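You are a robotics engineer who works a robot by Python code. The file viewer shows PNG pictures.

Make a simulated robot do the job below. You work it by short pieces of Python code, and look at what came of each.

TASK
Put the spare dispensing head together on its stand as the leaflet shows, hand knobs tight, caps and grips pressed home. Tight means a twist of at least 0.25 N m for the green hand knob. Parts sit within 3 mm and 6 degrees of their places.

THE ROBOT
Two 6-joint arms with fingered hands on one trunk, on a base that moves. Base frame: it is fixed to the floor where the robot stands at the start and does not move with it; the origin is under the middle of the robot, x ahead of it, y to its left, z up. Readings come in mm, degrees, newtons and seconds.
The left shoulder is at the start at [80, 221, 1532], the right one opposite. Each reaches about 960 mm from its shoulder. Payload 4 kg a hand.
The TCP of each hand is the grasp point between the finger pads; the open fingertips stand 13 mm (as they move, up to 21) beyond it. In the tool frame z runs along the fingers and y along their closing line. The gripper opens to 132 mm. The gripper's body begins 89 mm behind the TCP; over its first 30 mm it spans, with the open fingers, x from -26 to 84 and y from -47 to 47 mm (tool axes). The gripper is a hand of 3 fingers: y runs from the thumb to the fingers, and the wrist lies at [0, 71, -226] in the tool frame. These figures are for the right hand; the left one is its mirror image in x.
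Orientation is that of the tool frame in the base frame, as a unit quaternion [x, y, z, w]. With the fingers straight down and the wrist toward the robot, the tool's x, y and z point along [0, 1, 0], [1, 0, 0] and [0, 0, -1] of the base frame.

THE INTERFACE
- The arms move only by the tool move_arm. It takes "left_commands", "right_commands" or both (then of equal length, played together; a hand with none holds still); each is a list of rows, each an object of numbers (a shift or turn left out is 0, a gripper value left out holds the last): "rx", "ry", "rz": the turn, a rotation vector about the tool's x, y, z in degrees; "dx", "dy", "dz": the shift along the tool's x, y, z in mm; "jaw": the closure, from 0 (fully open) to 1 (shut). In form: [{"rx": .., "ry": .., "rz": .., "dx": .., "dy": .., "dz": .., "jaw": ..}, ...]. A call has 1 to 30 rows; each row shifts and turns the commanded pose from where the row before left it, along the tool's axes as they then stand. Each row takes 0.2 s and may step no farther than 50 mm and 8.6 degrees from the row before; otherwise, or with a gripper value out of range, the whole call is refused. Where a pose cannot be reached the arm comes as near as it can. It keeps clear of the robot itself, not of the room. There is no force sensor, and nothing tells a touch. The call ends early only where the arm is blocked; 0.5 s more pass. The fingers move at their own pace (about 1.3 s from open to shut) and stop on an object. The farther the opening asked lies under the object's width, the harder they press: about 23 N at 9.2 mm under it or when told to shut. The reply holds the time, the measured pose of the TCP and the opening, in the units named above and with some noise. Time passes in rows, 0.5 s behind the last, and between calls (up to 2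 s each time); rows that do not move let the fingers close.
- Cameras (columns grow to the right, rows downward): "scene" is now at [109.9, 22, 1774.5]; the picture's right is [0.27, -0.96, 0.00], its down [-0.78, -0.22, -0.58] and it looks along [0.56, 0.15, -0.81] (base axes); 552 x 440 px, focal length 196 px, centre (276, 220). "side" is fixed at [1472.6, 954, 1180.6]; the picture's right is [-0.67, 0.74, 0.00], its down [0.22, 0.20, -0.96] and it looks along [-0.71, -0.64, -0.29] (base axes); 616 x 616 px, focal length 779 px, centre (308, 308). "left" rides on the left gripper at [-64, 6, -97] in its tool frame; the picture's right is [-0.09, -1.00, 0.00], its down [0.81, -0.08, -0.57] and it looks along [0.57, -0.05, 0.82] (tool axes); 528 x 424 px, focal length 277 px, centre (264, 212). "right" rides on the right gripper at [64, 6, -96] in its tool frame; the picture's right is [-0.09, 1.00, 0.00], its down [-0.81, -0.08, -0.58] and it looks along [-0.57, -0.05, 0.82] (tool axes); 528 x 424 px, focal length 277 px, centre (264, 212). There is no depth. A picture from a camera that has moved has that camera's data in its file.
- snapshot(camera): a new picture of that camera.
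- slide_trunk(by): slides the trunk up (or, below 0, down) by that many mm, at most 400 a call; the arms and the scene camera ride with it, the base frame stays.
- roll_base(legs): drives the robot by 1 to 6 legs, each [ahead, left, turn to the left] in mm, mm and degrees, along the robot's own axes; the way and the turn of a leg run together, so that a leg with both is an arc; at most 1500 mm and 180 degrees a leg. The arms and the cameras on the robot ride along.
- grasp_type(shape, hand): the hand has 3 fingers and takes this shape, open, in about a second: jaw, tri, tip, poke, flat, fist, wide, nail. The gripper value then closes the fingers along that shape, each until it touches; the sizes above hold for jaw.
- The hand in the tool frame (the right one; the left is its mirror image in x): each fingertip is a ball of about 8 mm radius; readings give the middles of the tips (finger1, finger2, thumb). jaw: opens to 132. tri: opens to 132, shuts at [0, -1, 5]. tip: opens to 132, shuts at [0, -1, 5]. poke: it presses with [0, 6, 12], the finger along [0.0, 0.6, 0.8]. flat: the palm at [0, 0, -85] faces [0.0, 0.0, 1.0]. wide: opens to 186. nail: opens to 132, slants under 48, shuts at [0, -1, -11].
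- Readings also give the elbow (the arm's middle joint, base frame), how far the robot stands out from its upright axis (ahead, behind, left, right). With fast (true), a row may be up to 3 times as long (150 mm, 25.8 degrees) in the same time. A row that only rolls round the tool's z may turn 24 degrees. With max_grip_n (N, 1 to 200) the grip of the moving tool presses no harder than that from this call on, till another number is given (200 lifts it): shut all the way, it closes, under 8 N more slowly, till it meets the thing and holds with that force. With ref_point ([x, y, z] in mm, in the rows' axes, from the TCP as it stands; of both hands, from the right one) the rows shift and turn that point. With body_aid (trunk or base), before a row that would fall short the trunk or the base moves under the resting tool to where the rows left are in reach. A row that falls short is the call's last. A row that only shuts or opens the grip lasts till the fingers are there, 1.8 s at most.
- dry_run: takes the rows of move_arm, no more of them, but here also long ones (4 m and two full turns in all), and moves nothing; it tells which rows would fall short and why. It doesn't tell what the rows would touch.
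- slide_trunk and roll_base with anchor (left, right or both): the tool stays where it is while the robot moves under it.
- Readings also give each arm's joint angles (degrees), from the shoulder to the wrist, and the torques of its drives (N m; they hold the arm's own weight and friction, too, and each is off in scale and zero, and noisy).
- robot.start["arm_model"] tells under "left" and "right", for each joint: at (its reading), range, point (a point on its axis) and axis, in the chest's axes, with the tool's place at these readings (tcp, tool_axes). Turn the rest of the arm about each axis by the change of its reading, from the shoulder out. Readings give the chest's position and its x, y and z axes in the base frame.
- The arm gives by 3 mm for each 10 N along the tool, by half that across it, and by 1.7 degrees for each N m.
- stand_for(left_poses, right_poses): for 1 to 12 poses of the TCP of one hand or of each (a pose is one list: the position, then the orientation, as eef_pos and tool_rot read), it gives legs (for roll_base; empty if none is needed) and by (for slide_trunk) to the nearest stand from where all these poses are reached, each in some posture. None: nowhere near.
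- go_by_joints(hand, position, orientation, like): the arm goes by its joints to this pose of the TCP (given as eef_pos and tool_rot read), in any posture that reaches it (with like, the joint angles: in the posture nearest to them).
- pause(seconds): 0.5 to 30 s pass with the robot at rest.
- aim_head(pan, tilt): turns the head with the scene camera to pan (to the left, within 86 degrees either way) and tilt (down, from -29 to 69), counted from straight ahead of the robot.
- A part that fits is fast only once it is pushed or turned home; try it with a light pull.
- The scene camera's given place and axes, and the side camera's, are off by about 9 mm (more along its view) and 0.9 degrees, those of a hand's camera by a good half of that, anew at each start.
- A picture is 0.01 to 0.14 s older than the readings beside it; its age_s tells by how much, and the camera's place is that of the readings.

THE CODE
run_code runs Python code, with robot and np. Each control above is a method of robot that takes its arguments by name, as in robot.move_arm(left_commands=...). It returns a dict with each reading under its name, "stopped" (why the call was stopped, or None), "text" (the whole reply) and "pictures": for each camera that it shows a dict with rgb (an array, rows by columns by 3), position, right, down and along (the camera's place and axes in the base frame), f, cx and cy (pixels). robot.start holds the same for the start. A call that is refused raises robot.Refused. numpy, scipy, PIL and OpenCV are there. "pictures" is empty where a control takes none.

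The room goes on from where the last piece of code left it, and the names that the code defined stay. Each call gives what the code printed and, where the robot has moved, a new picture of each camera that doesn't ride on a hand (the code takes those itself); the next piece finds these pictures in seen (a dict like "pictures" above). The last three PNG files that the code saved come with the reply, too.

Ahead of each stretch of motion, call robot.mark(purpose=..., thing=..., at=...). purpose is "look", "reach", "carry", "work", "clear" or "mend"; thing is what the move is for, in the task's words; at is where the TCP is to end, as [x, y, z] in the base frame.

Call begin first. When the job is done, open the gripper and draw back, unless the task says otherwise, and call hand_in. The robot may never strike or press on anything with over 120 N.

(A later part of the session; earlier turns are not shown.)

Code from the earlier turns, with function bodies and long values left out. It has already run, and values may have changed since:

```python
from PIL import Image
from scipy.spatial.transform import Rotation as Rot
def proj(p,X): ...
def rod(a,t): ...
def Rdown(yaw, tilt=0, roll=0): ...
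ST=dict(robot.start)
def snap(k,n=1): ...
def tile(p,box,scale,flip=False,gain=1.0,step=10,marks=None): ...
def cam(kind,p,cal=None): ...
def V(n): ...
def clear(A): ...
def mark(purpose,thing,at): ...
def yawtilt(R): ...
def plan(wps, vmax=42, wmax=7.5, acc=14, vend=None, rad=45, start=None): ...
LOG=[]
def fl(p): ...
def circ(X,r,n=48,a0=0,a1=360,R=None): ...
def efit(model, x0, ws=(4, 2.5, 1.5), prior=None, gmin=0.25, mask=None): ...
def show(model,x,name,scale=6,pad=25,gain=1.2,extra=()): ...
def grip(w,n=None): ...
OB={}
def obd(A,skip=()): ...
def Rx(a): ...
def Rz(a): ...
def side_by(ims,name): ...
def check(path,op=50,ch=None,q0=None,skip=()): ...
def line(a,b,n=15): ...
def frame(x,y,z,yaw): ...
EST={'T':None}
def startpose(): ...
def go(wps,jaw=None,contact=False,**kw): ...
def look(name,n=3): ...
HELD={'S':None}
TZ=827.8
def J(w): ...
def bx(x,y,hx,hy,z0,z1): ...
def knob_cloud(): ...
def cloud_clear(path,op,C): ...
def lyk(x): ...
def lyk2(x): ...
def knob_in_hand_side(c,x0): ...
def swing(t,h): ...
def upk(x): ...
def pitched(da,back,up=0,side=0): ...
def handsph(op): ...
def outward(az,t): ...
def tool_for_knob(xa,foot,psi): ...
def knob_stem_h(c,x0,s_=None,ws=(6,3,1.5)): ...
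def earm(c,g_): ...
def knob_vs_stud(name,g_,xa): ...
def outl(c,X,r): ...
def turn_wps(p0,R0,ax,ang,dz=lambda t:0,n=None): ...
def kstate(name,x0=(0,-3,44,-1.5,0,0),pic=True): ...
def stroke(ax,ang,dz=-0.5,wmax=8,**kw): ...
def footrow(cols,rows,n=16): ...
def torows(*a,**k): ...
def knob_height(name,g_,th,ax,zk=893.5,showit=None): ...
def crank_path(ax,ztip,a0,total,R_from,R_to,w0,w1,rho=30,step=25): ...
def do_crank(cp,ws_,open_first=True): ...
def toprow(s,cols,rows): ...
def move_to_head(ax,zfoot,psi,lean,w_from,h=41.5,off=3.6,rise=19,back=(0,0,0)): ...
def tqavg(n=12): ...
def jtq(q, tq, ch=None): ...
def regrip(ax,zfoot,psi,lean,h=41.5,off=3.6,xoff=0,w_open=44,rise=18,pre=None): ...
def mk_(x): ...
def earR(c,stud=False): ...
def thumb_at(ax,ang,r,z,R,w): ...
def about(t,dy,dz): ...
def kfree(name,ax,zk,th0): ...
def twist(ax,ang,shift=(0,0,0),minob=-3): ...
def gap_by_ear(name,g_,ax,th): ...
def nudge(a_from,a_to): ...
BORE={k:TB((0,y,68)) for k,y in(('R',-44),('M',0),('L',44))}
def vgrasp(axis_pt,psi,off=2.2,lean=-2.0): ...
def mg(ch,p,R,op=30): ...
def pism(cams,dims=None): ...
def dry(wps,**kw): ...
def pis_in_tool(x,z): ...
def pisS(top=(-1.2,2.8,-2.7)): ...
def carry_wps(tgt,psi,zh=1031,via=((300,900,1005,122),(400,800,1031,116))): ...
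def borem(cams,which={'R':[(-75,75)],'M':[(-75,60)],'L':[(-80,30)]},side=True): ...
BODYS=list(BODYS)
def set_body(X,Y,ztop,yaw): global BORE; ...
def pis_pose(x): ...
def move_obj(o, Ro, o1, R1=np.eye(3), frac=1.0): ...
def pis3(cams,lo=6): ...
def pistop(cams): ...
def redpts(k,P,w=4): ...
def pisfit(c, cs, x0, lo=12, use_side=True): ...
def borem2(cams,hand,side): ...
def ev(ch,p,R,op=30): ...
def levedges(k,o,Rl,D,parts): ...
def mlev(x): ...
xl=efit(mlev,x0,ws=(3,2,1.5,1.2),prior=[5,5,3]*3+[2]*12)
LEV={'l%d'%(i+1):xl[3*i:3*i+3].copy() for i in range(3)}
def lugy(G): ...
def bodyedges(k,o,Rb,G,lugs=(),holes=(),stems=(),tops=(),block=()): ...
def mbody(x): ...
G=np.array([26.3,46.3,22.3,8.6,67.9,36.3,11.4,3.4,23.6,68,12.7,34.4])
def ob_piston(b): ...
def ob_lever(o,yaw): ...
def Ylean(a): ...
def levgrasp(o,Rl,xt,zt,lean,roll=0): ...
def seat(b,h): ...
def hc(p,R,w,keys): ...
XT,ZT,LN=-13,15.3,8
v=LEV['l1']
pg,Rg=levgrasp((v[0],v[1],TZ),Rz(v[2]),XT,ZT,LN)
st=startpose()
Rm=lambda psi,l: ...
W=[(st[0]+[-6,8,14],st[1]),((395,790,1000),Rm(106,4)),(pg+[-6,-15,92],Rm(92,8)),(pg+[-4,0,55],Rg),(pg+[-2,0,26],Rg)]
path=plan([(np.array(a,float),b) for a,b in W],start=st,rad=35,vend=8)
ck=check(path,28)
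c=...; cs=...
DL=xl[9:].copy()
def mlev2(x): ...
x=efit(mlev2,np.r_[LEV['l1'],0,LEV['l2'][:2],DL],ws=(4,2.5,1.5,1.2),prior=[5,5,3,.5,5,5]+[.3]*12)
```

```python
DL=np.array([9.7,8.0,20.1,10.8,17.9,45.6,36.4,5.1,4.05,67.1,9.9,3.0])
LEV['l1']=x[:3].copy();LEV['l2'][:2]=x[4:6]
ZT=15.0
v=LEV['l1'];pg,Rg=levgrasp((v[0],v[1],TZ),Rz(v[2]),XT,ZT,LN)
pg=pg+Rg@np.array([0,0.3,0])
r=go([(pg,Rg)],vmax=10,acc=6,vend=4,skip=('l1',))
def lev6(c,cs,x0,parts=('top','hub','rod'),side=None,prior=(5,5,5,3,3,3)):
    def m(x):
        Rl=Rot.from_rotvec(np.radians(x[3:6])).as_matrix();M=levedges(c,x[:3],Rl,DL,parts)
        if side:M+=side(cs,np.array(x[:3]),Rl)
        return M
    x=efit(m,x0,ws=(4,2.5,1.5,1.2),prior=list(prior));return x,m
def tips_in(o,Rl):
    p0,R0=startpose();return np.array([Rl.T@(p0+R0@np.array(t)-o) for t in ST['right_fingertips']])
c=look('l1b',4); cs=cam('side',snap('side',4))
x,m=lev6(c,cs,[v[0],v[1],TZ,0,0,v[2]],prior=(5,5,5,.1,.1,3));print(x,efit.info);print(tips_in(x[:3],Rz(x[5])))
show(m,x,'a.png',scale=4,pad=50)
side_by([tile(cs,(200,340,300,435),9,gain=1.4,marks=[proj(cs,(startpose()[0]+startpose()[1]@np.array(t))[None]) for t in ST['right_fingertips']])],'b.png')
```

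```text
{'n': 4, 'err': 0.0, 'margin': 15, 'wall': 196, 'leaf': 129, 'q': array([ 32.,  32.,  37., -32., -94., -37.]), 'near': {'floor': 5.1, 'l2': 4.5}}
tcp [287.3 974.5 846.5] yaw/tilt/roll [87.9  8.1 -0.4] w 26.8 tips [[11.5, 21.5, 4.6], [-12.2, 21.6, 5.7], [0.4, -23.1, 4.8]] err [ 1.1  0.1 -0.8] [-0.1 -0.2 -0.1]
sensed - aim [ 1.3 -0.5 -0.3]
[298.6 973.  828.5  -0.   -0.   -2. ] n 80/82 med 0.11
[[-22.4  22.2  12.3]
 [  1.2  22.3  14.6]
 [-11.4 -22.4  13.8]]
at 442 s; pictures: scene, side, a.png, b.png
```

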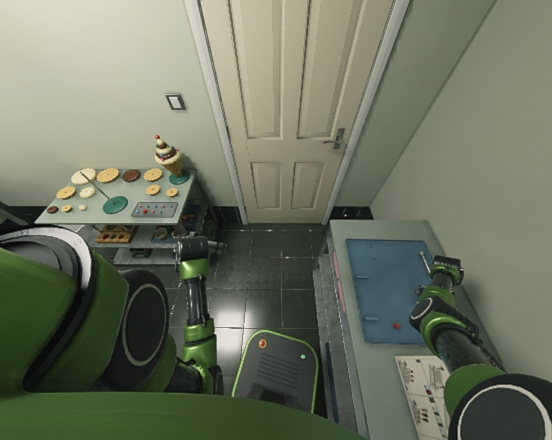

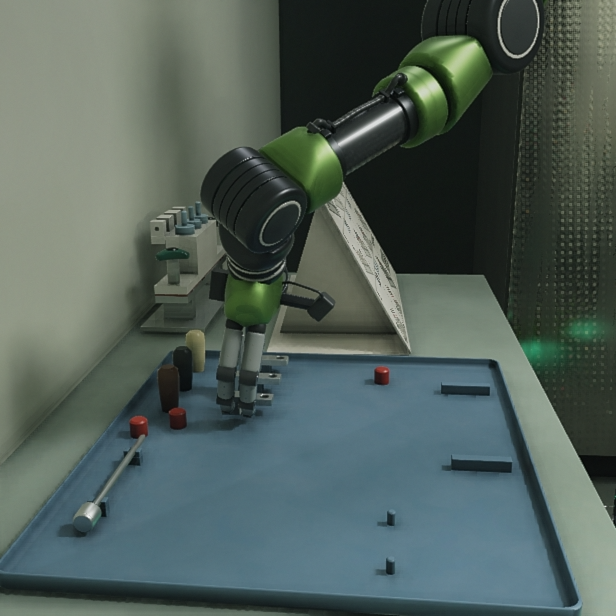

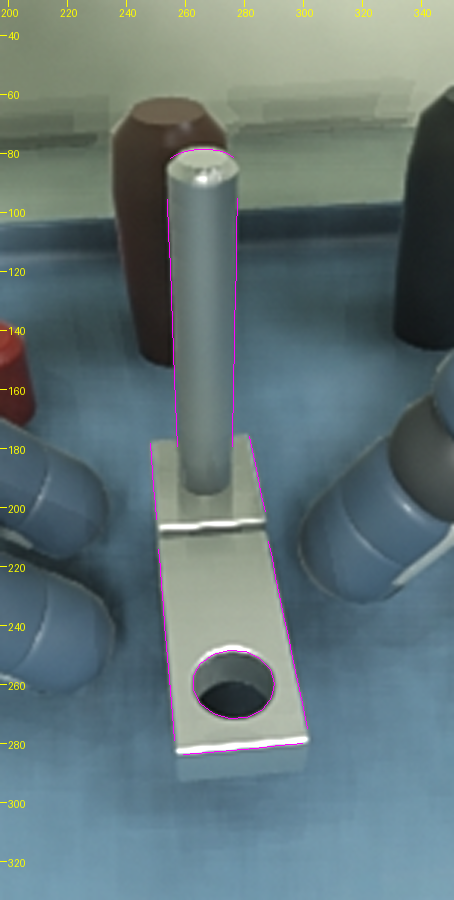

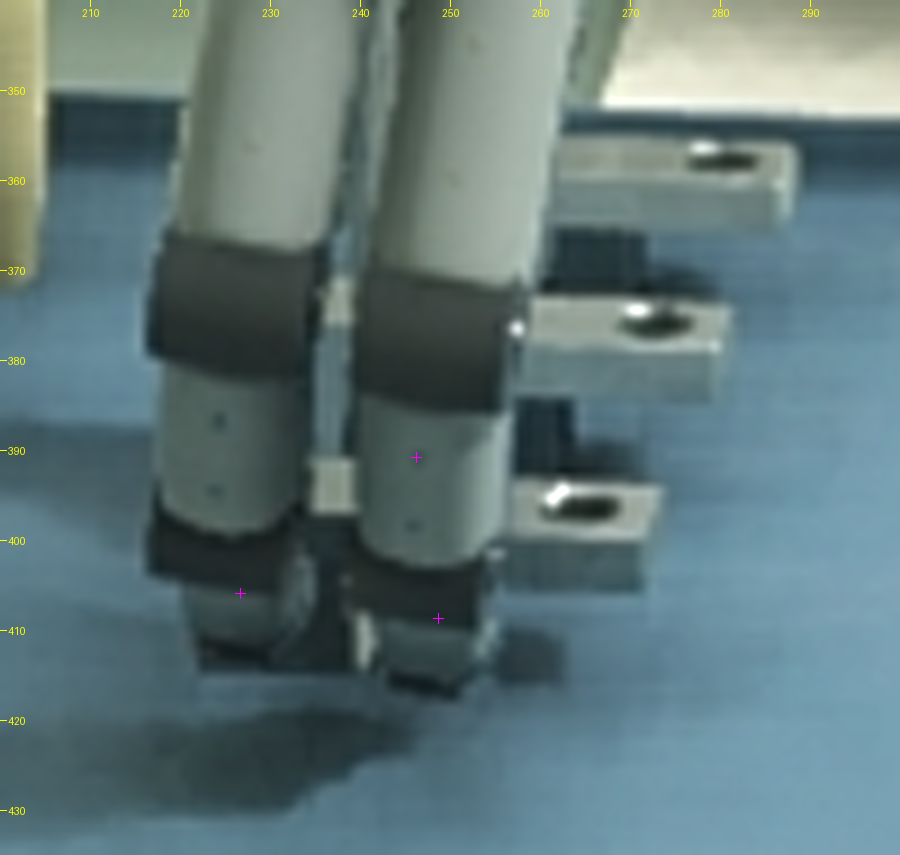

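```python
r=grip(10,12)
c0=look('l1c',3)
p,R=startpose();OB.pop('l1',None)
mark('carry','lever',(452,508,996))
r=go([(p+[-1,0,22],R)],vmax=10,acc=5)
c=look('l1d',4); cs=cam('side',snap('side',4))
def inhand(c,x):
    p0,R0=c['tool'];Rl=Rot.from_rotvec(np.radians(x[3:6])).as_matrix()
    Rt=Ylean(LN)@Rdown(90)
    return R0.T@(x[:3]-p0),np.degrees(Rot.from_matrix(Rt@R0.T@Rl).as_rotvec())
xa,m=lev6(c0,cs,[v[0],v[1],TZ,0,0,v[2]]);print(xa,efit.info,inhand(c0,xa))
x,m=lev6(c,cs,xa+[-1,0,22,0,0,0]);print(x,efit.info,inhand(c,x))
show(m,x,'a.png',scale=4,pad=50)
side_by([tile(cs,(200,330,300,425),9,gain=1.4)],'b.png')
```

```text
grip: tcp [287.1 974.4 846.1] yaw/tilt/roll [87.9  8.  -0.4] w 15.8 tips [[11.9, 14.7, 5.1], [-12.6, 14.9, 3.3], [0.3, -13.5, 2.8]] None
{'n': 4, 'err': 0.0, 'margin': 15, 'wall': 195, 'leaf': 132, 'q': array([  32.,   29.,   46.,  -33., -100.,  -41.]), 'near': {'floor': 8.7, 'l2': 5.1}}
tcp [286.4 974.3 870. ] yaw/tilt/roll [87.9  8.1 -0.4] w 15.7 tips [[11.9, 14.7, 5.1], [-12.6, 14.9, 3.3], [0.3, -13.5, 2.8]] err [0.4 0.2 0.9] [-0.  -0.1 -0. ]
sensed - aim [-0.2  0.8  0.9]
[298.6 975.6 828.5   1.1   1.8  -1.8] n 76/82 med 0.30 (array([-8.9,  1.9, 20. ]), array([1.1, 1.9, 0.3]))
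[297.9 976.1 850.9   2.    1.3  -1.7] n 75/82 med 0.21 (array([-9.2,  2. , 20.1]), array([2.1, 1.4, 0.4]))
at 445 s; pictures: scene, side, a.png, b.png
```

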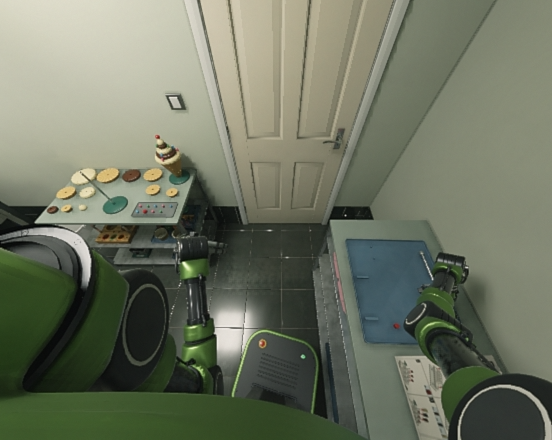

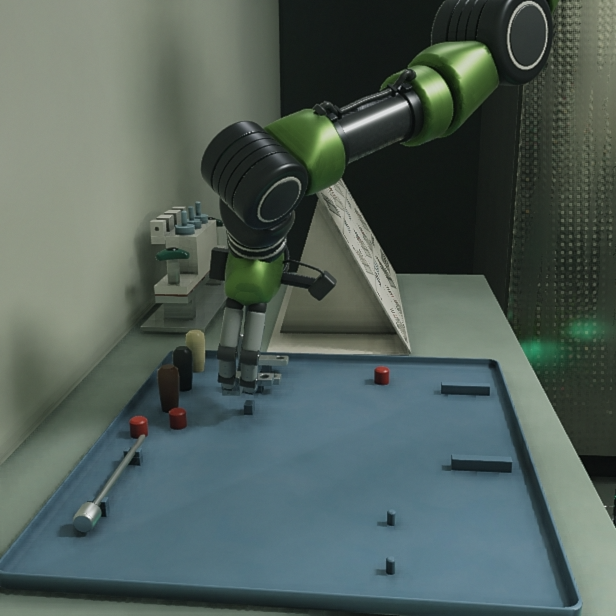

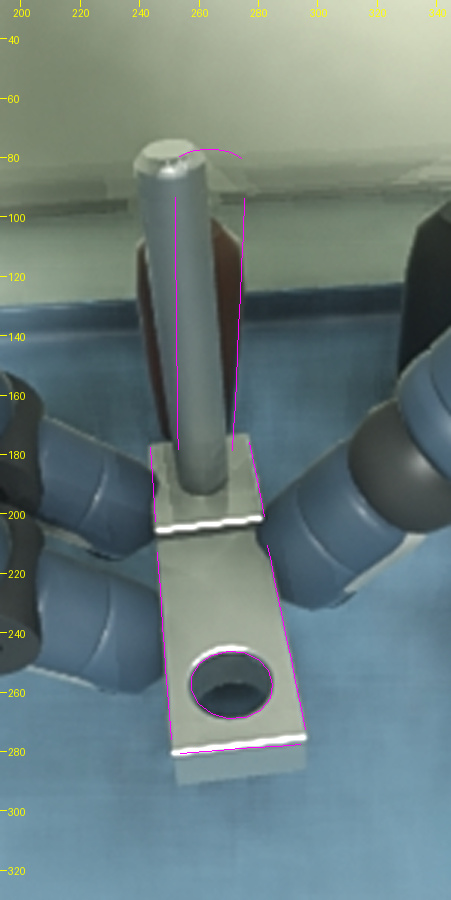

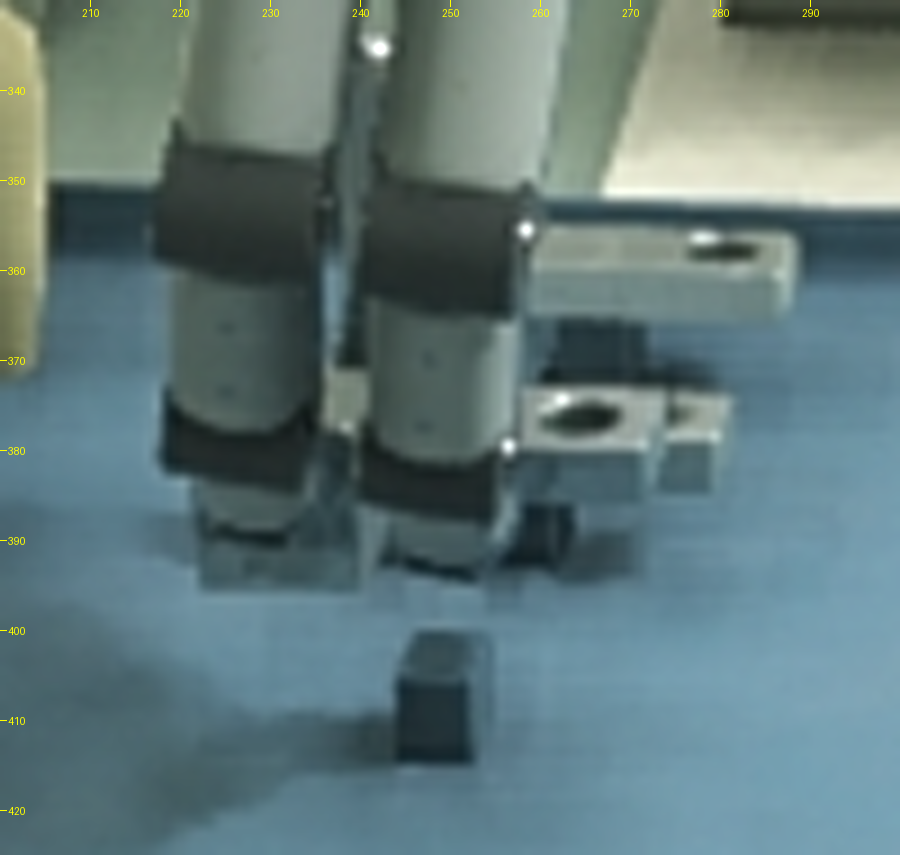

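```python
xa,m0=lev6(c0,cs,[298.6,973,828.5,-3.5,0,-2]);print(xa,efit.info,inhand(c0,xa))
x,m=lev6(c,cs,xa+[-1,0.5,22.5,0,0,0]);print(x,efit.info,inhand(c,x));print(tips_in(x[:3],Rot.from_rotvec(np.radians(x[3:6])).as_matrix()))
show(lambda y:m0(xa)+m(x),x,'a.png',scale=4,pad=40)
```

```text
[299.4 974.1 829.9  -3.7  -0.1  -1.9] n 82/82 med 0.11 (array([-9.9,  0.4, 18.7]), array([-3.6, -0.1,  0.2]))
[298.9 974.5 852.7  -3.5  -1.3  -1.7] n 81/82 med 0.17 (array([-10.6,   0.4,  18.6]), array([-3.4, -1.3,  0.4]))
[[-23.8  13.8  11.6]
 [  0.3  13.6  16.3]
 [-12.8 -14.6  13.6]]
at 445 s; pictures: a.png
```

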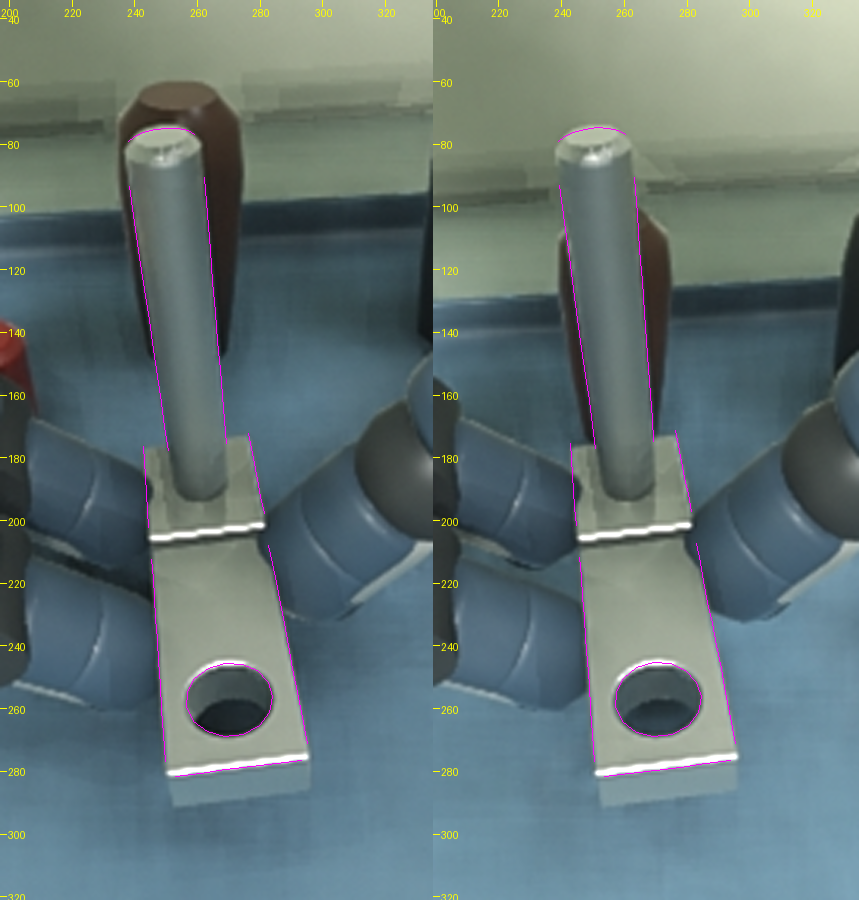

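```python
def lev_hold(c,x):
    p0,R0=c['tool'];Rl=Rot.from_rotvec(np.radians(x[3:6])).as_matrix();return R0.T@(x[:3]-p0),R0.T@Rl
def lev_S(t,Q):
    L=[(xx,0,14.3,8.8) for xx in(-38,-28,-18)]+[(xx,yy,zz,2.5) for xx in(-7.5,7.5) for yy in(-5.5,5.5) for zz in(2.5,17.5)]+[(0,0,zz,4.1) for zz in(30,45,63)]
    L=np.array(L,float);return np.c_[t+L[:,:3]@Q.T,L[:,3]]
def tool_for(o,Rl,t,Q):R=Rl@Q.T;return np.array(o)-R@t,R
xm=x.copy();xm[4]=-0.7
tL,QL=lev_hold(c,xm);HELD['S']=lev_S(tL,QL)
Rs=Rz(-1.5)@Ylean(1.5)
ph,Rh=tool_for(seat('R',33),Rs,tL,QL);print(ph,yawtilt(Rh))
st=startpose()
W=[(st[0]+[-4,0,58],st[1]),((340,890,965),Rm(96,8)),((420,760,1012),Rm(94,9)),(ph+[-3,40,14],Rh),(ph,Rh)]
path=plan([(np.array(a,float),b) for a,b in W],start=st,rad=35,vend=6,vmax=36,acc=10);ck=check(path,16);print(ck,check.tr[:,7].round());print(dry(W)[:100])
```

```text
[451.7 507.  998.1] (np.float64(88.178610072078), np.float64(8.900239463328221), np.float64(3.062493494990645))
{'n': 21, 'err': 0.0, 'margin': 6, 'wall': 26, 'leaf': 41, 'q': array([ 87.,  31.,  66., -35., -83., -96.]), 'near': {'body': 10.9, 'pR': 3.1, 'pM': 11.8}} [13. 10.  6.  6.  7.  9. 10. 11. 13. 14. 16. 17. 19. 21. 23. 25. 25. 23. 22. 21. 20.]
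every row is in reach
right fingertips at the last pose, as now bent (base frame): [[683.0, -28.0, 9
at 445 s; pictures: scene, side
```

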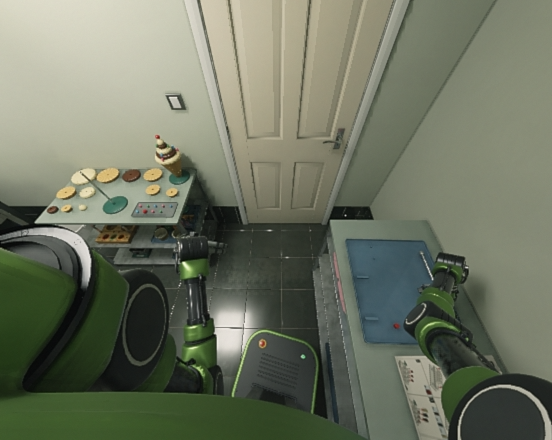

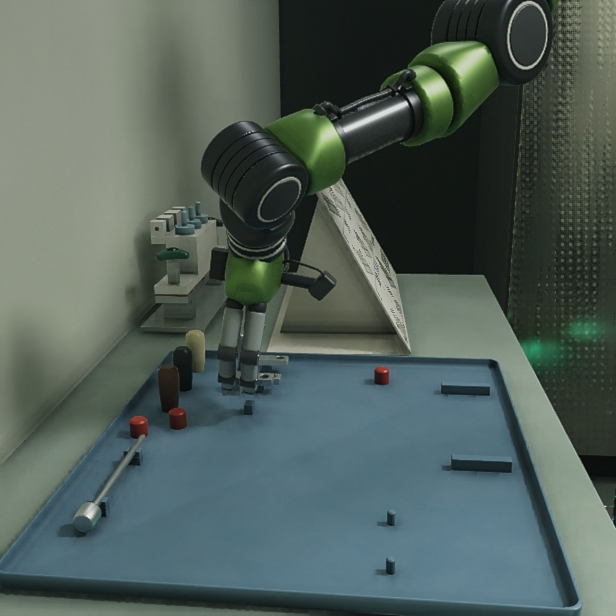

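```python
r=go(W,rad=35,vend=6,vmax=36,acc=10)
c=look('l1e',4); cs=cam('side',snap('side',4))
side_by([tile(fl(c),(140,50,400,350),3.4,gain=1.2,step=20),tile(cs,(135,160,225,260),9,gain=1.3)],'a.png')
```

```text
{'n': 21, 'err': 0.0, 'margin': 6, 'wall': 26, 'leaf': 41, 'q': array([ 87.,  31.,  66., -35., -83., -96.]), 'near': {'body': 10.9, 'pR': 3.1, 'pM': 11.9}}
tcp [452.1 505.7 997.1] yaw/tilt/roll [88.1  9.1  3.1] w 14.9 tips [[12.3, 14.1, 5.3], [-12.6, 14.9, 3.3], [0.3, -13.5, 2.8]] err [ 0.4 -1.3 -1. ] [ 0.  -0.2 -0.1]
sensed - aim [-0.2 -1.5 -1.3]
at 449 s; pictures: scene, side, a.png
```

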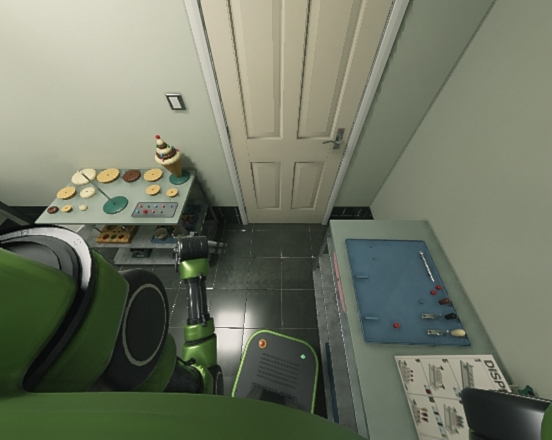

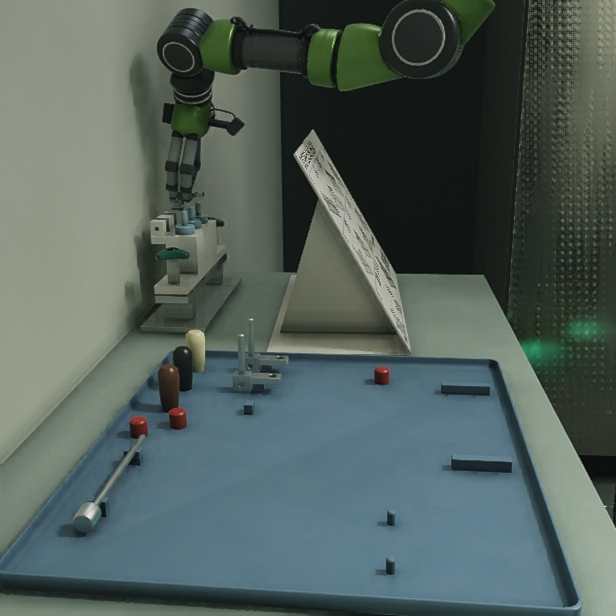

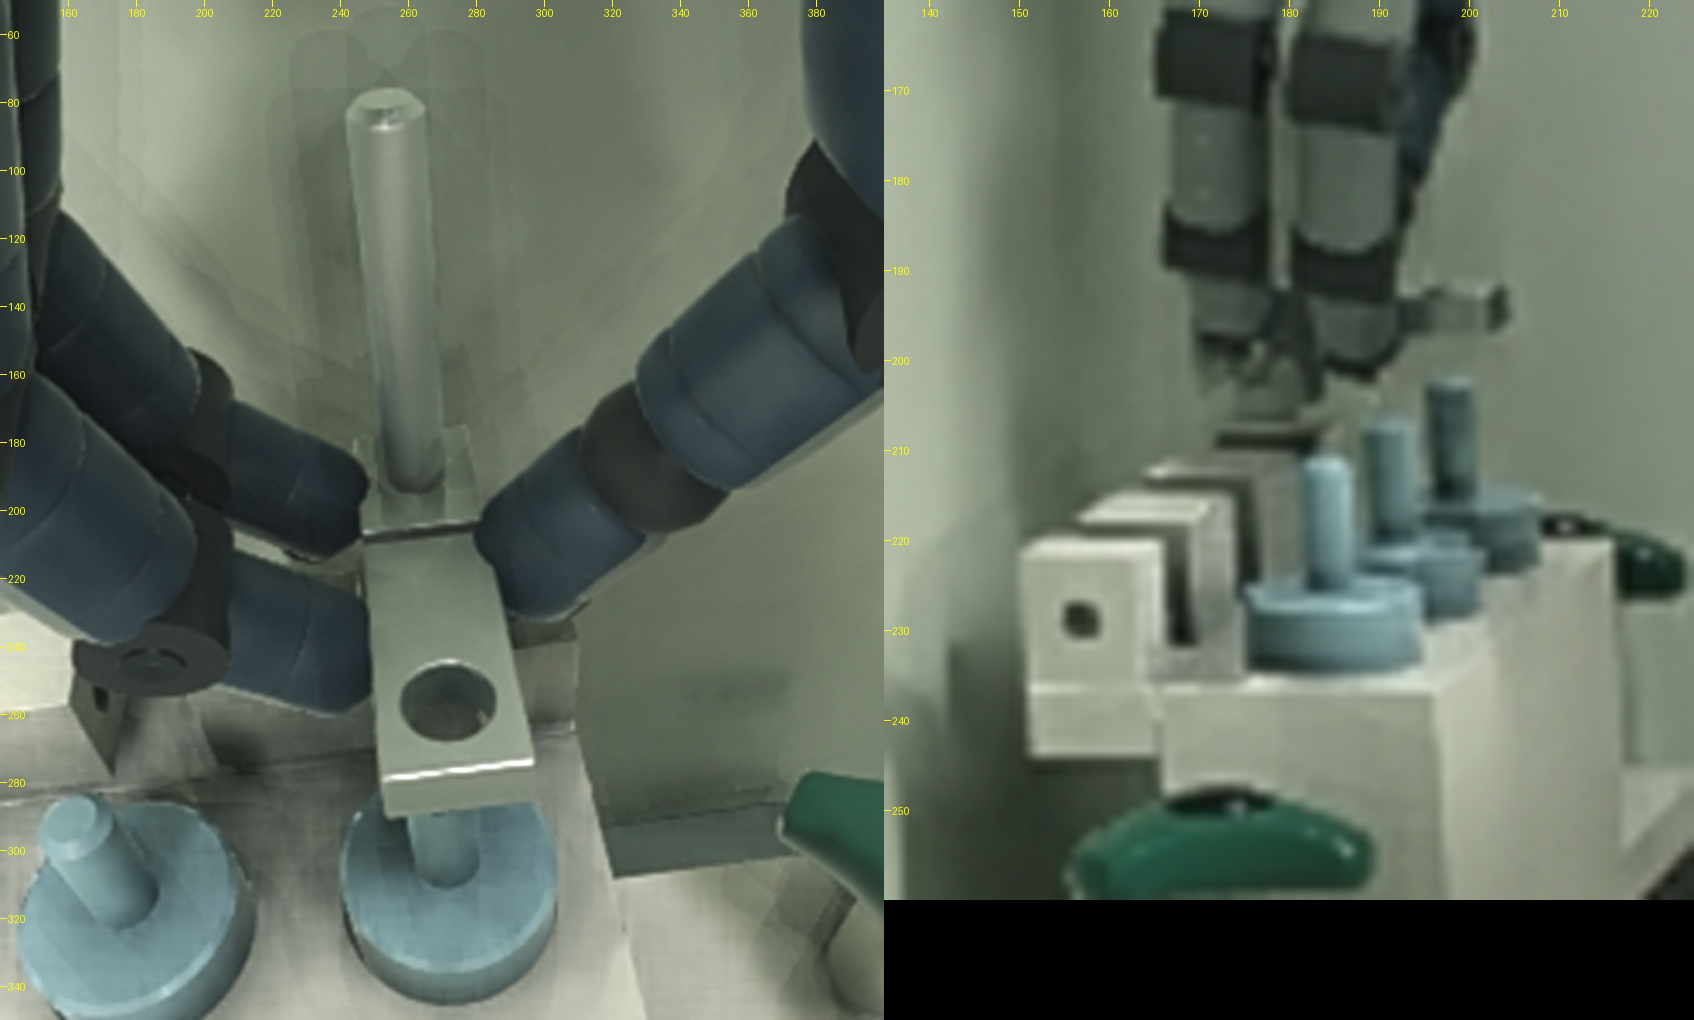

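```python
def hand_dense(op):
    H=handsph(op)[:21];L=[]
    for f in range(3):
        P=H[7*f:7*f+4]
        for i in range(3):
            for t in np.linspace(0,1,7):L.append(P[i]*(1-t)+P[i+1]*t)
    return np.array(L)
def occl(k,P,T=None,op=16,boxes=(),cyls=(),margin=0.8):
    # True where the point is seen
    C=k['position'];D=P-C;Ln=np.linalg.norm(D,axis=1);U=D/Ln[:,None];ok=np.ones(len(P),bool)
    if T is not None:
        H=hand_dense(op);S=T[0]+H[:,:3]@T[1].T-C;t=U@S.T;d2=(S**2).sum(1)[None]-t**2
        ok&=~((d2<(H[:,3]+margin)**2)&(t<Ln[:,None]+1)&(t>0)).any(1)
    s=np.linspace(1.6,70,70);Q=P[:,None]-U[:,None]*s[None,:,None]
    for o,Rb,lo,hi in boxes:
        q=(Q-o)@Rb;ok&=~((q>np.array(lo)+0.25)&(q<np.array(hi)-0.25)).all(2).any(1)
    for o,r,z0,z1 in cyls:
        q=Q-o;ok&=~((np.hypot(q[...,0],q[...,1])<r-0.4)&(q[...,2]>z0)&(q[...,2]<z1-0.4)).any(1)
    return ok
def body_prims(o,Rb):
    B=[(o,Rb,(G[0],a,0),(G[1],b,G[2])) for a,b in lugy(G)]+[(o,Rb,(-23.6,-68,-56),(23.6,68,0))]
    Cy=[(o+Rb@[0,44*j,0],r,0,z) for j in(-1,0,1) for r,z in((15,G[10]),(4.45,G[11]))]
    return B,Cy
def lev_prims(o,Rl,grow=0):
    g=grow;return [(o,Rl,(-45.6-g,-8-g,10.8-g),(-9,8+g,17.9+g)),(o,Rl,(-9.7-g,-8-g,-g),(9.7+g,8+g,20.1+g))],[(o,4+g,20,67)]
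def RV(v):return Rot.from_rotvec(np.radians(v)).as_matrix()
PLACED={}
def fit_body(c,x0,levs=(),op=16,prior=(4,4,4,.4,.4,1)):
    def m(x):
        o=np.array(x[:3]);Rb=RV(x[3:6]);T=lambda P:np.asarray(P,float)@Rb.T+o
        M=bodyedges(c,o,Rb,G,lugs=[(i,'fbrlRL') for i in range(4)],stems=(-1,0,1),tops=[(j,a,a+50) for j in(-1,0,1) for a in(105,155,205)],block='frl')
        M+=[(c,T(circ((0,44*j,G[10]-1),15,10,a,a+40))) for j in(-1,0,1) for a in (20,60,260,300)]
        return M
    B,Cy=body_prims(np.array(x0[:3]),RV(x0[3:6]))
    for o,Rl in list(levs)+list(PLACED.values()):b,cy=lev_prims(o,Rl,1.0);B+=b;Cy+=cy
    mask=lambda k,P:occl(k,P,c['tool'],op,B,Cy)
    x=efit(m,x0,ws=(4,2.5,1.5,1.2),prior=list(prior),gmin=0.15,mask=mask)
    return x,lambda y:[(k,P[mask(k,P)]) for k,P in m(y) if mask(k,P).sum()>1]
def fit_lev(c,x0,op=16,prior=(4,4,4,3,3,3)):
    def m(x):
        o=np.array(x[:3]);Rl=RV(x[3:6]);T=lambda P:np.asarray(P,float)@Rl.T+o
        return levedges(c,o,Rl,DL,('top','hub','rod'))+[(c,T(line((-DL[5],-7,DL[3]),(-DL[5],7,DL[3]),6)))]
    mask=lambda k,P:occl(k,P,c['tool'],op,margin=0)
    x=efit(m,x0,ws=(4,2.5,1.5,1.2),prior=list(prior),gmin=0.15,mask=mask)
    return x,lambda y:[(k,P[mask(k,P)]) for k,P in m(y) if mask(k,P).sum()>1]
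def measure_lev(c,b,xb0=None,name='a.png',op=16):
    p0,R0=c['tool'];x0=np.r_[p0+R0@tL,np.degrees(Rot.from_matrix(R0@QL).as_rotvec())]
    x,m=fit_lev(c,x0,op);i1=efit.info;o,Rl=x[:3],RV(x[3:6])
    xb,mb=fit_body(c,np.r_[BORE['M'],0,0,BODYS[3]] if xb0 is None else xb0,[(o,Rl)],op);ob,Rb=xb[:3],RV(xb[3:6])
    j={'R':-1,'M':0,'L':1}[b];loc=lambda P:Rb.T@(o+Rl@np.array(P,float)-ob)-[0,44*j,0]
    print('lever',x,i1,'in hand',*inhand(c,x));print('body',xb,efit.info)
    print('hole underside',loc((-36.4,0,10.8)),'hub front/back bottom',loc((-9.7,0,0)),loc((9.7,0,0)),'angles',np.degrees(Rot.from_matrix(Rb.T@Rl).as_rotvec()))
    show(lambda y:m(x)+mb(xb),x,name,scale=4,pad=10,gain=1.3)
    return x,xb
x,xb=measure_lev(c,'R')
```

```text
lever [463.7 506.7 978.8   0.8   1.2  -1.6] n 88/88 med 0.20 in hand [-9.2  0.2 20.1] [-2.6  2.1  0.3]
body [429.2 553.7 947.8   0.1   0.   -1.6] n 337/496 med 0.22
hole underside [-0.4 -2.1 42.6] hub front/back bottom [26.1 -2.  31.3] [45.5 -2.  30.9] angles [ 0.7  1.2 -0.1]
at 449 s; pictures: a.png
```

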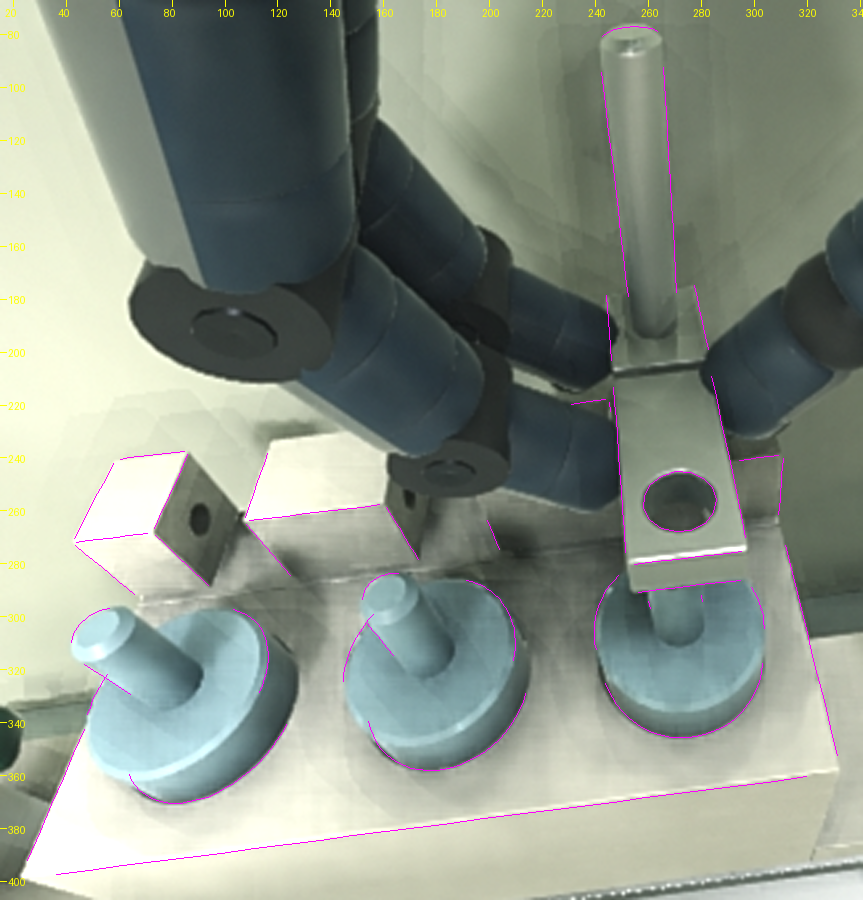

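```python
def lev_goal(x,xb,b,h,pitch=-1.0,dx=0,dy=0,gain=1.0):
    # h = height of the hole's underside over the block top
    o,Rl=x[:3],RV(x[3:6]);ob,Rb=xb[:3],RV(xb[3:6]);j={'R':-1,'M':0,'L':1}[b]
    hole=o+Rl@[-36.4,0,10.8];tg=ob+Rb@np.array([dx,44*j+dy,h]);tg[:2]=hole[:2]+gain*(tg[:2]-hole[:2])
    return move_obj(hole,Rl,tg,Rb@RV([0,pitch,0]))
p,R=lev_goal(x,xb,'R',36.6,pitch=-0.6,gain=0.9)
r=go([(p,R)],vmax=5,acc=4,skip=('body','pR'))
c=look('l1f',4); cs=cam('side',snap('side',4))
tL,QL=lev_hold(V('l1e'),x)
x,xb=measure_lev(c,'R',xb)
side_by([tile(fl(c),(220,190,320,330),6,gain=1.3),tile(cs,(150,175,215,240),12,gain=1.3)],'b.png')
```

```text
{'n': 2, 'err': 0.0, 'margin': 20, 'wall': 28, 'leaf': 68, 'q': array([ 86.,  29.,  67., -36., -81., -95.]), 'near': {'pM': 7.6}}
tcp [451.8 508.  991. ] yaw/tilt/roll [88.1 10.4  2.3] w 13.9 tips [[11.8, 12.4, 5.0], [-12.2, 13.3, 4.0], [0.8, -12.7, 2.7]] err [ 0.1  0.2 -0.9] [-0.   0.3 -0.1]
sensed - aim [ 0.1 -0.2 -0.9]
lever [464.6 508.2 973.1  -0.2  -0.7  -1.5] n 88/88 med 0.18 in hand [-9.3 -0.  20.4] [-3.   1.8  0.4]
body [429.1 553.3 948.3   0.2   0.   -1.5] n 332/496 med 0.23
hole underside [ 0.2  0.1 35.3] hub front/back bottom [27.  -0.  24.9] [46.4 -0.1 25.1] angles [-0.4 -0.8 -0.1]
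at 450 s; pictures: scene, side, a.png, b.png
```

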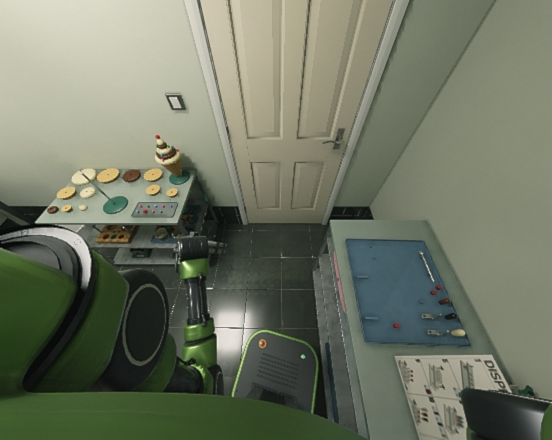

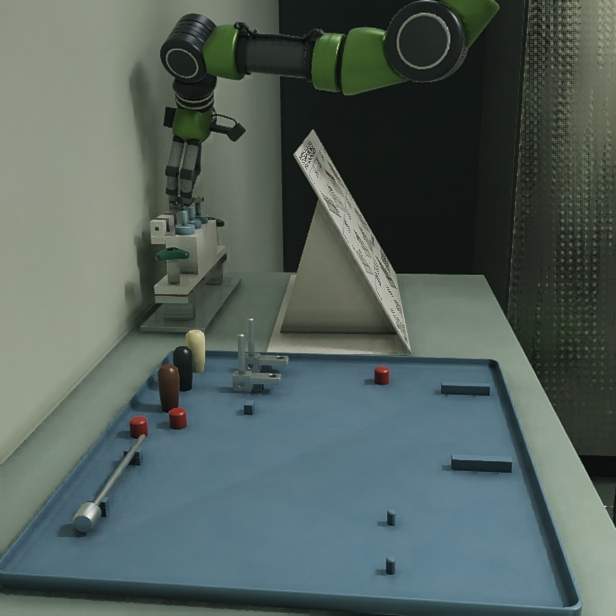

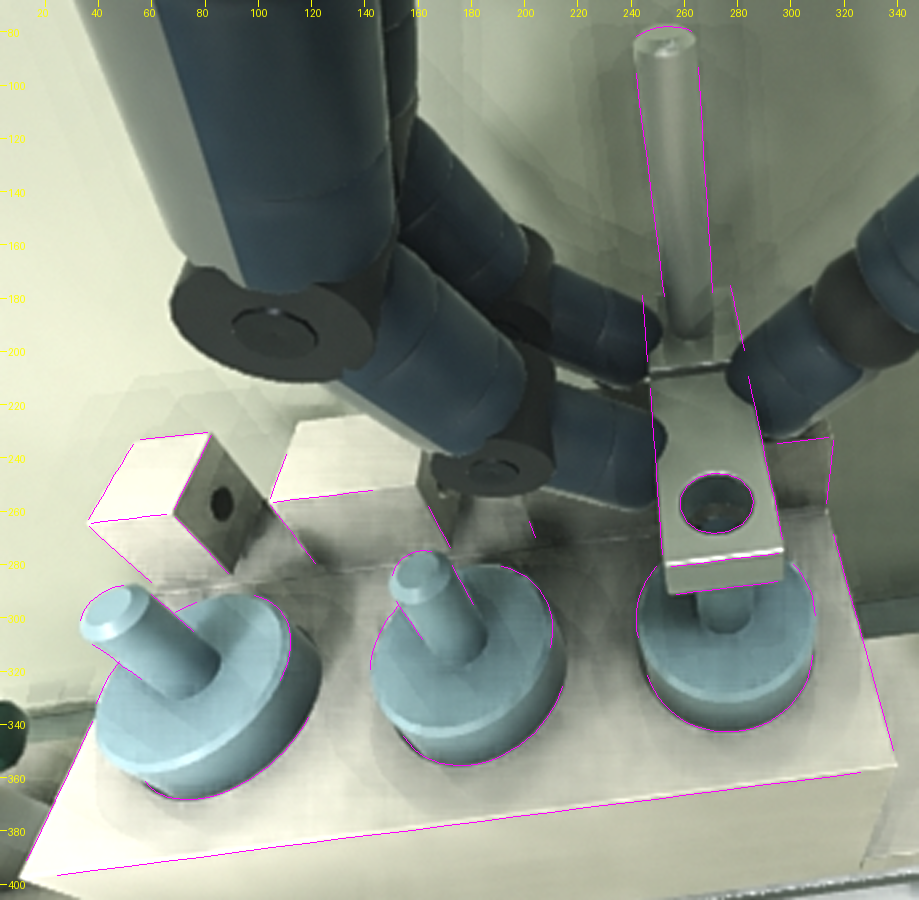

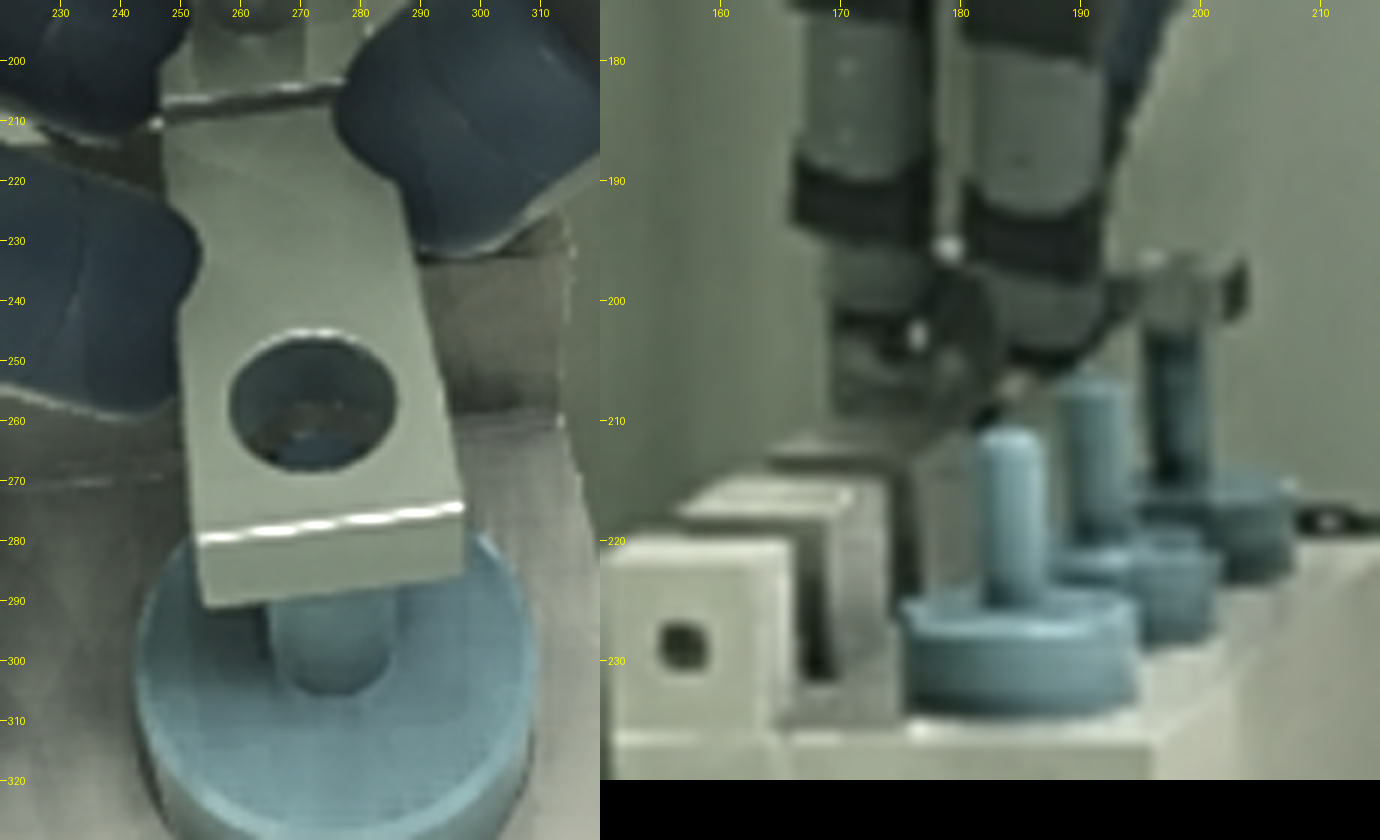

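```python
p0,R0=startpose()
mark('work','lever',p0+[0,0,-9])
r=go([(p0+[0,0,-8.6],R0)],vmax=2.5,acc=2,skip=('body','pR'),minob=-3,contact=True)
c=look('l1g',4); cs=cam('side',snap('side',4))
tL,QL=lev_hold(V('l1f'),x)
x,xb=measure_lev(c,'R',xb)
side_by([tile(fl(c),(220,190,320,330),6,gain=1.3),tile(cs,(150,175,215,240),12,gain=1.3)],'b.png')
```

```text
{'n': 4, 'err': 0.0, 'margin': 21, 'wall': 29, 'leaf': 65, 'q': array([ 86.,  29.,  66., -36., -80., -94.]), 'near': {'pM': 2.5}}
tcp [453.9 507.3 987.1] yaw/tilt/roll [88.1 10.8  2.1] w 8.0 tips [[12.4, 11.9, 6.8], [-12.1, 11.4, 5.4], [-0.1, -8.2, 2.5]] err [ 2.1 -0.5  4.3] [-0.3 -0.2 -0.1]
sensed - aim [ 2.1 -0.1  4.2]
lever [460.8 509.2 951.7   3.5  14.   -1.2] n 82/88 med 0.20 in hand [-3.1  0.2 32.2] [ 0.5 16.6  0.3]
body [428.5 553.7 944.1   0.1  -0.2  -1.5] n 123/496 med 0.16
hole underside [ 0.9 -0.6 27. ] hub front/back bottom [24.1  0.3 10. ] [42.9  0.5  5.2] angles [ 3.1 14.3  0.3]
at 452 s; pictures: scene, side, a.png, b.png
```

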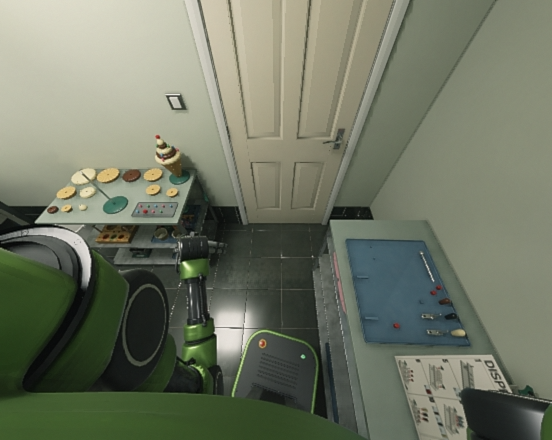

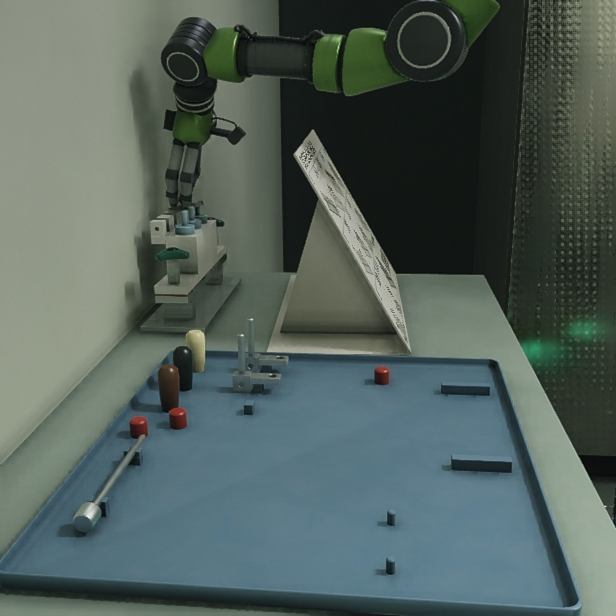

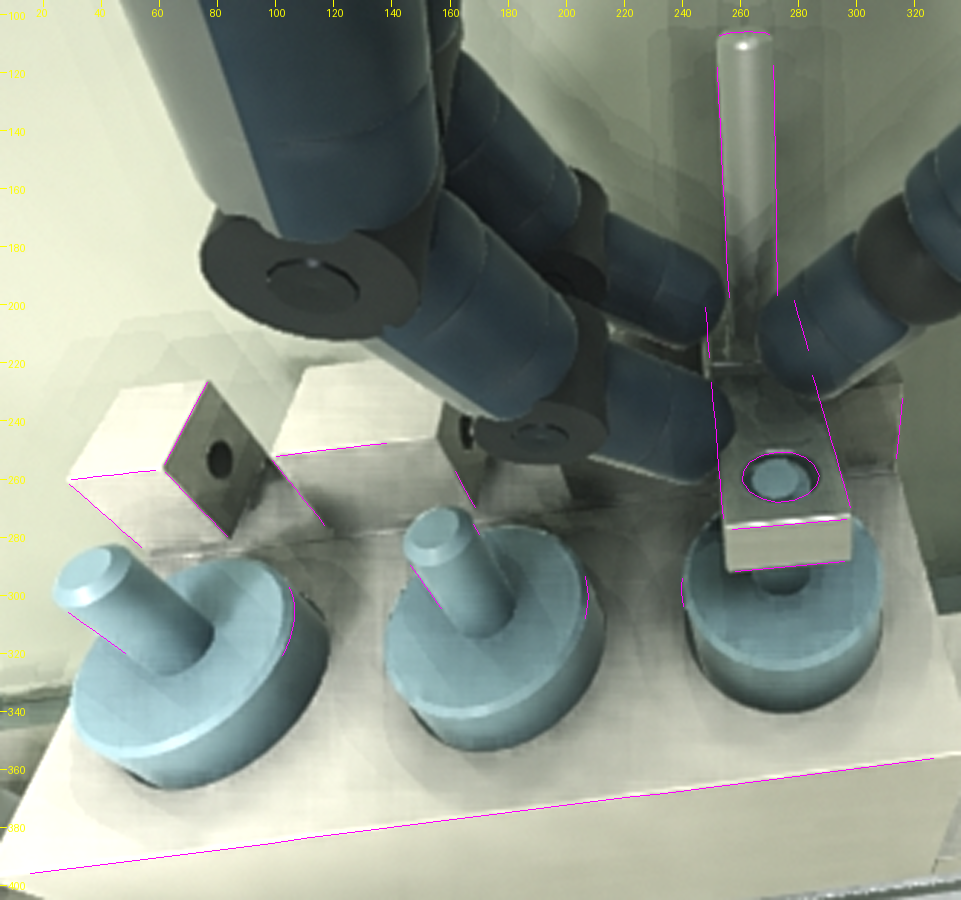

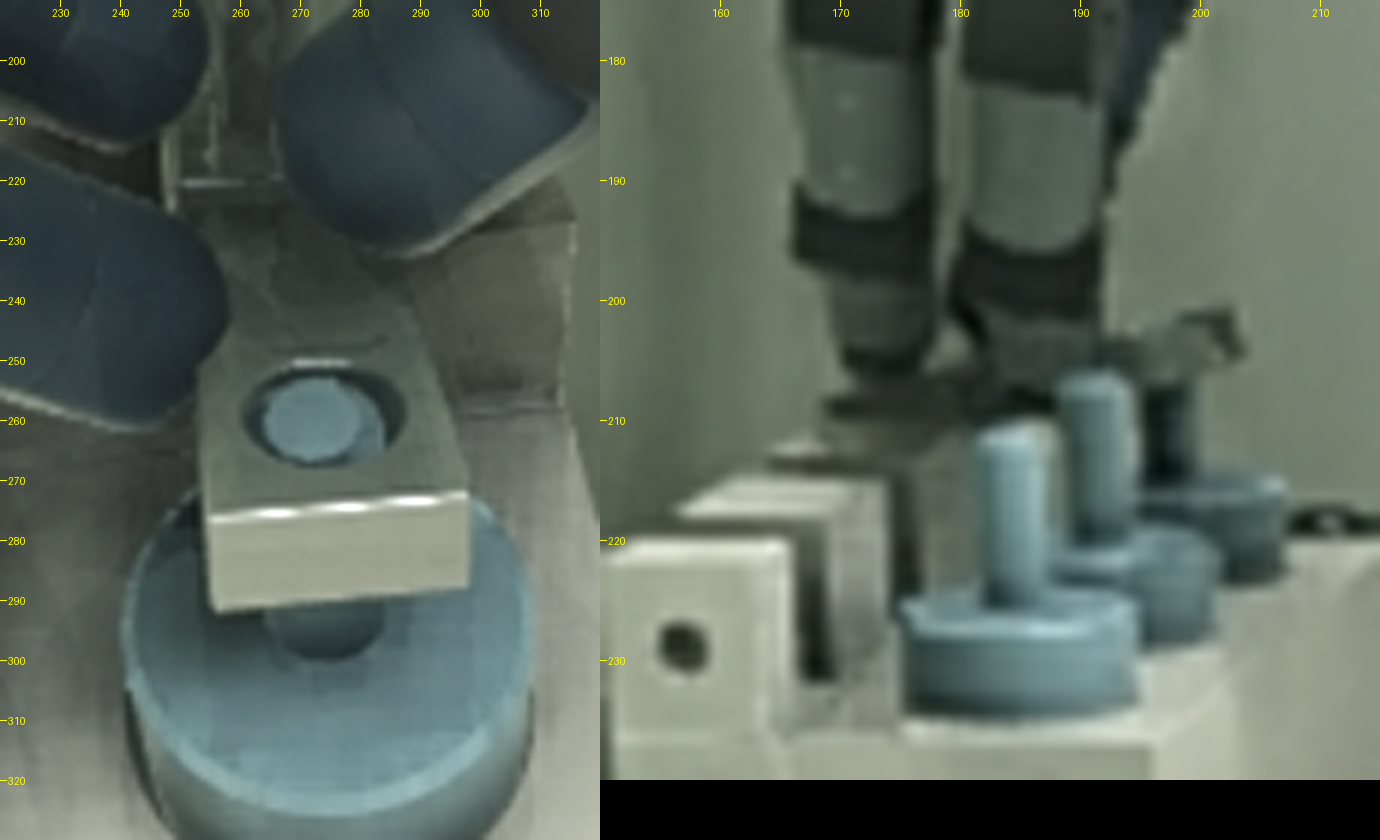

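```python
print(LOG[-1][:1500])
EST['T']=None
c=look('l1h',4); cs=cam('side',snap('side',4));print(startpose()[0])
side_by([tile(fl(c),(200,90,340,340),4,gain=1.4),tile(cs,(150,175,215,240),14,gain=1.4)],'b.png')
```

```text
time: 451.6
left_eef_pos: [509.1, 1215.3, 1056.9]
left_tool_rot: [0.951, 0.192, 0.237, -0.048]
left_width: 131.9
left_shape: jaw
left_fingertips: [[-10.8, 73.7, 5.1], [12.1, 73.4, 5.2], [-0.6, -75.4, 4.2]]
left_joint angles: [24.9, -20.5, 0.0, 132.9, -26.7, -72.8, -106.0]
left_joint torques: [-0.13, 2.42, -0.62, 7.91, -0.21, 0.51, -0.01]
left_elbow: [219.3, 865.5, 1161.0]
right_eef_pos: [679.1, -46.5, 987.1]
right_tool_rot: [0.454, 0.886, -0.023, 0.093]
right_width: 8.0
right_shape: jaw
right_fingertips: [[12.4, 11.9, 6.8], [-12.1, 11.4, 5.4], [-0.1, -8.2, 2.5]]
right_joint angles: [86.6, 29.6, 0.0, 65.5, -35.7, -80.1, -94.0]
right_joint torques: [0.02, 13.93, -0.28, 4.38, 0.07, -0.14, -0.04]
right_elbow: [548.3, 329.0, 1217.7]
right joints allow a turn about the tool's z of: [280.0, -60.0]
trunk travel left (down, up): [-779.0, 61.0]
robot x, y, heading: [293.2, 696.5, 23.1]
stands out: [424.0, 290.0, 476.0, 857.0]
chest position: [293.6, 700.1, 1526.8]
chest axes: [[0.9207, 0.3903, -0.0005], [-0.3903, 0.9207, 0.0004], [0.0007, -0.0002, 1.0]]
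head pan, tilt: [15.4, 54.3]
[453.9 507.6 987. ]
at 452 s; pictures: b.png
```

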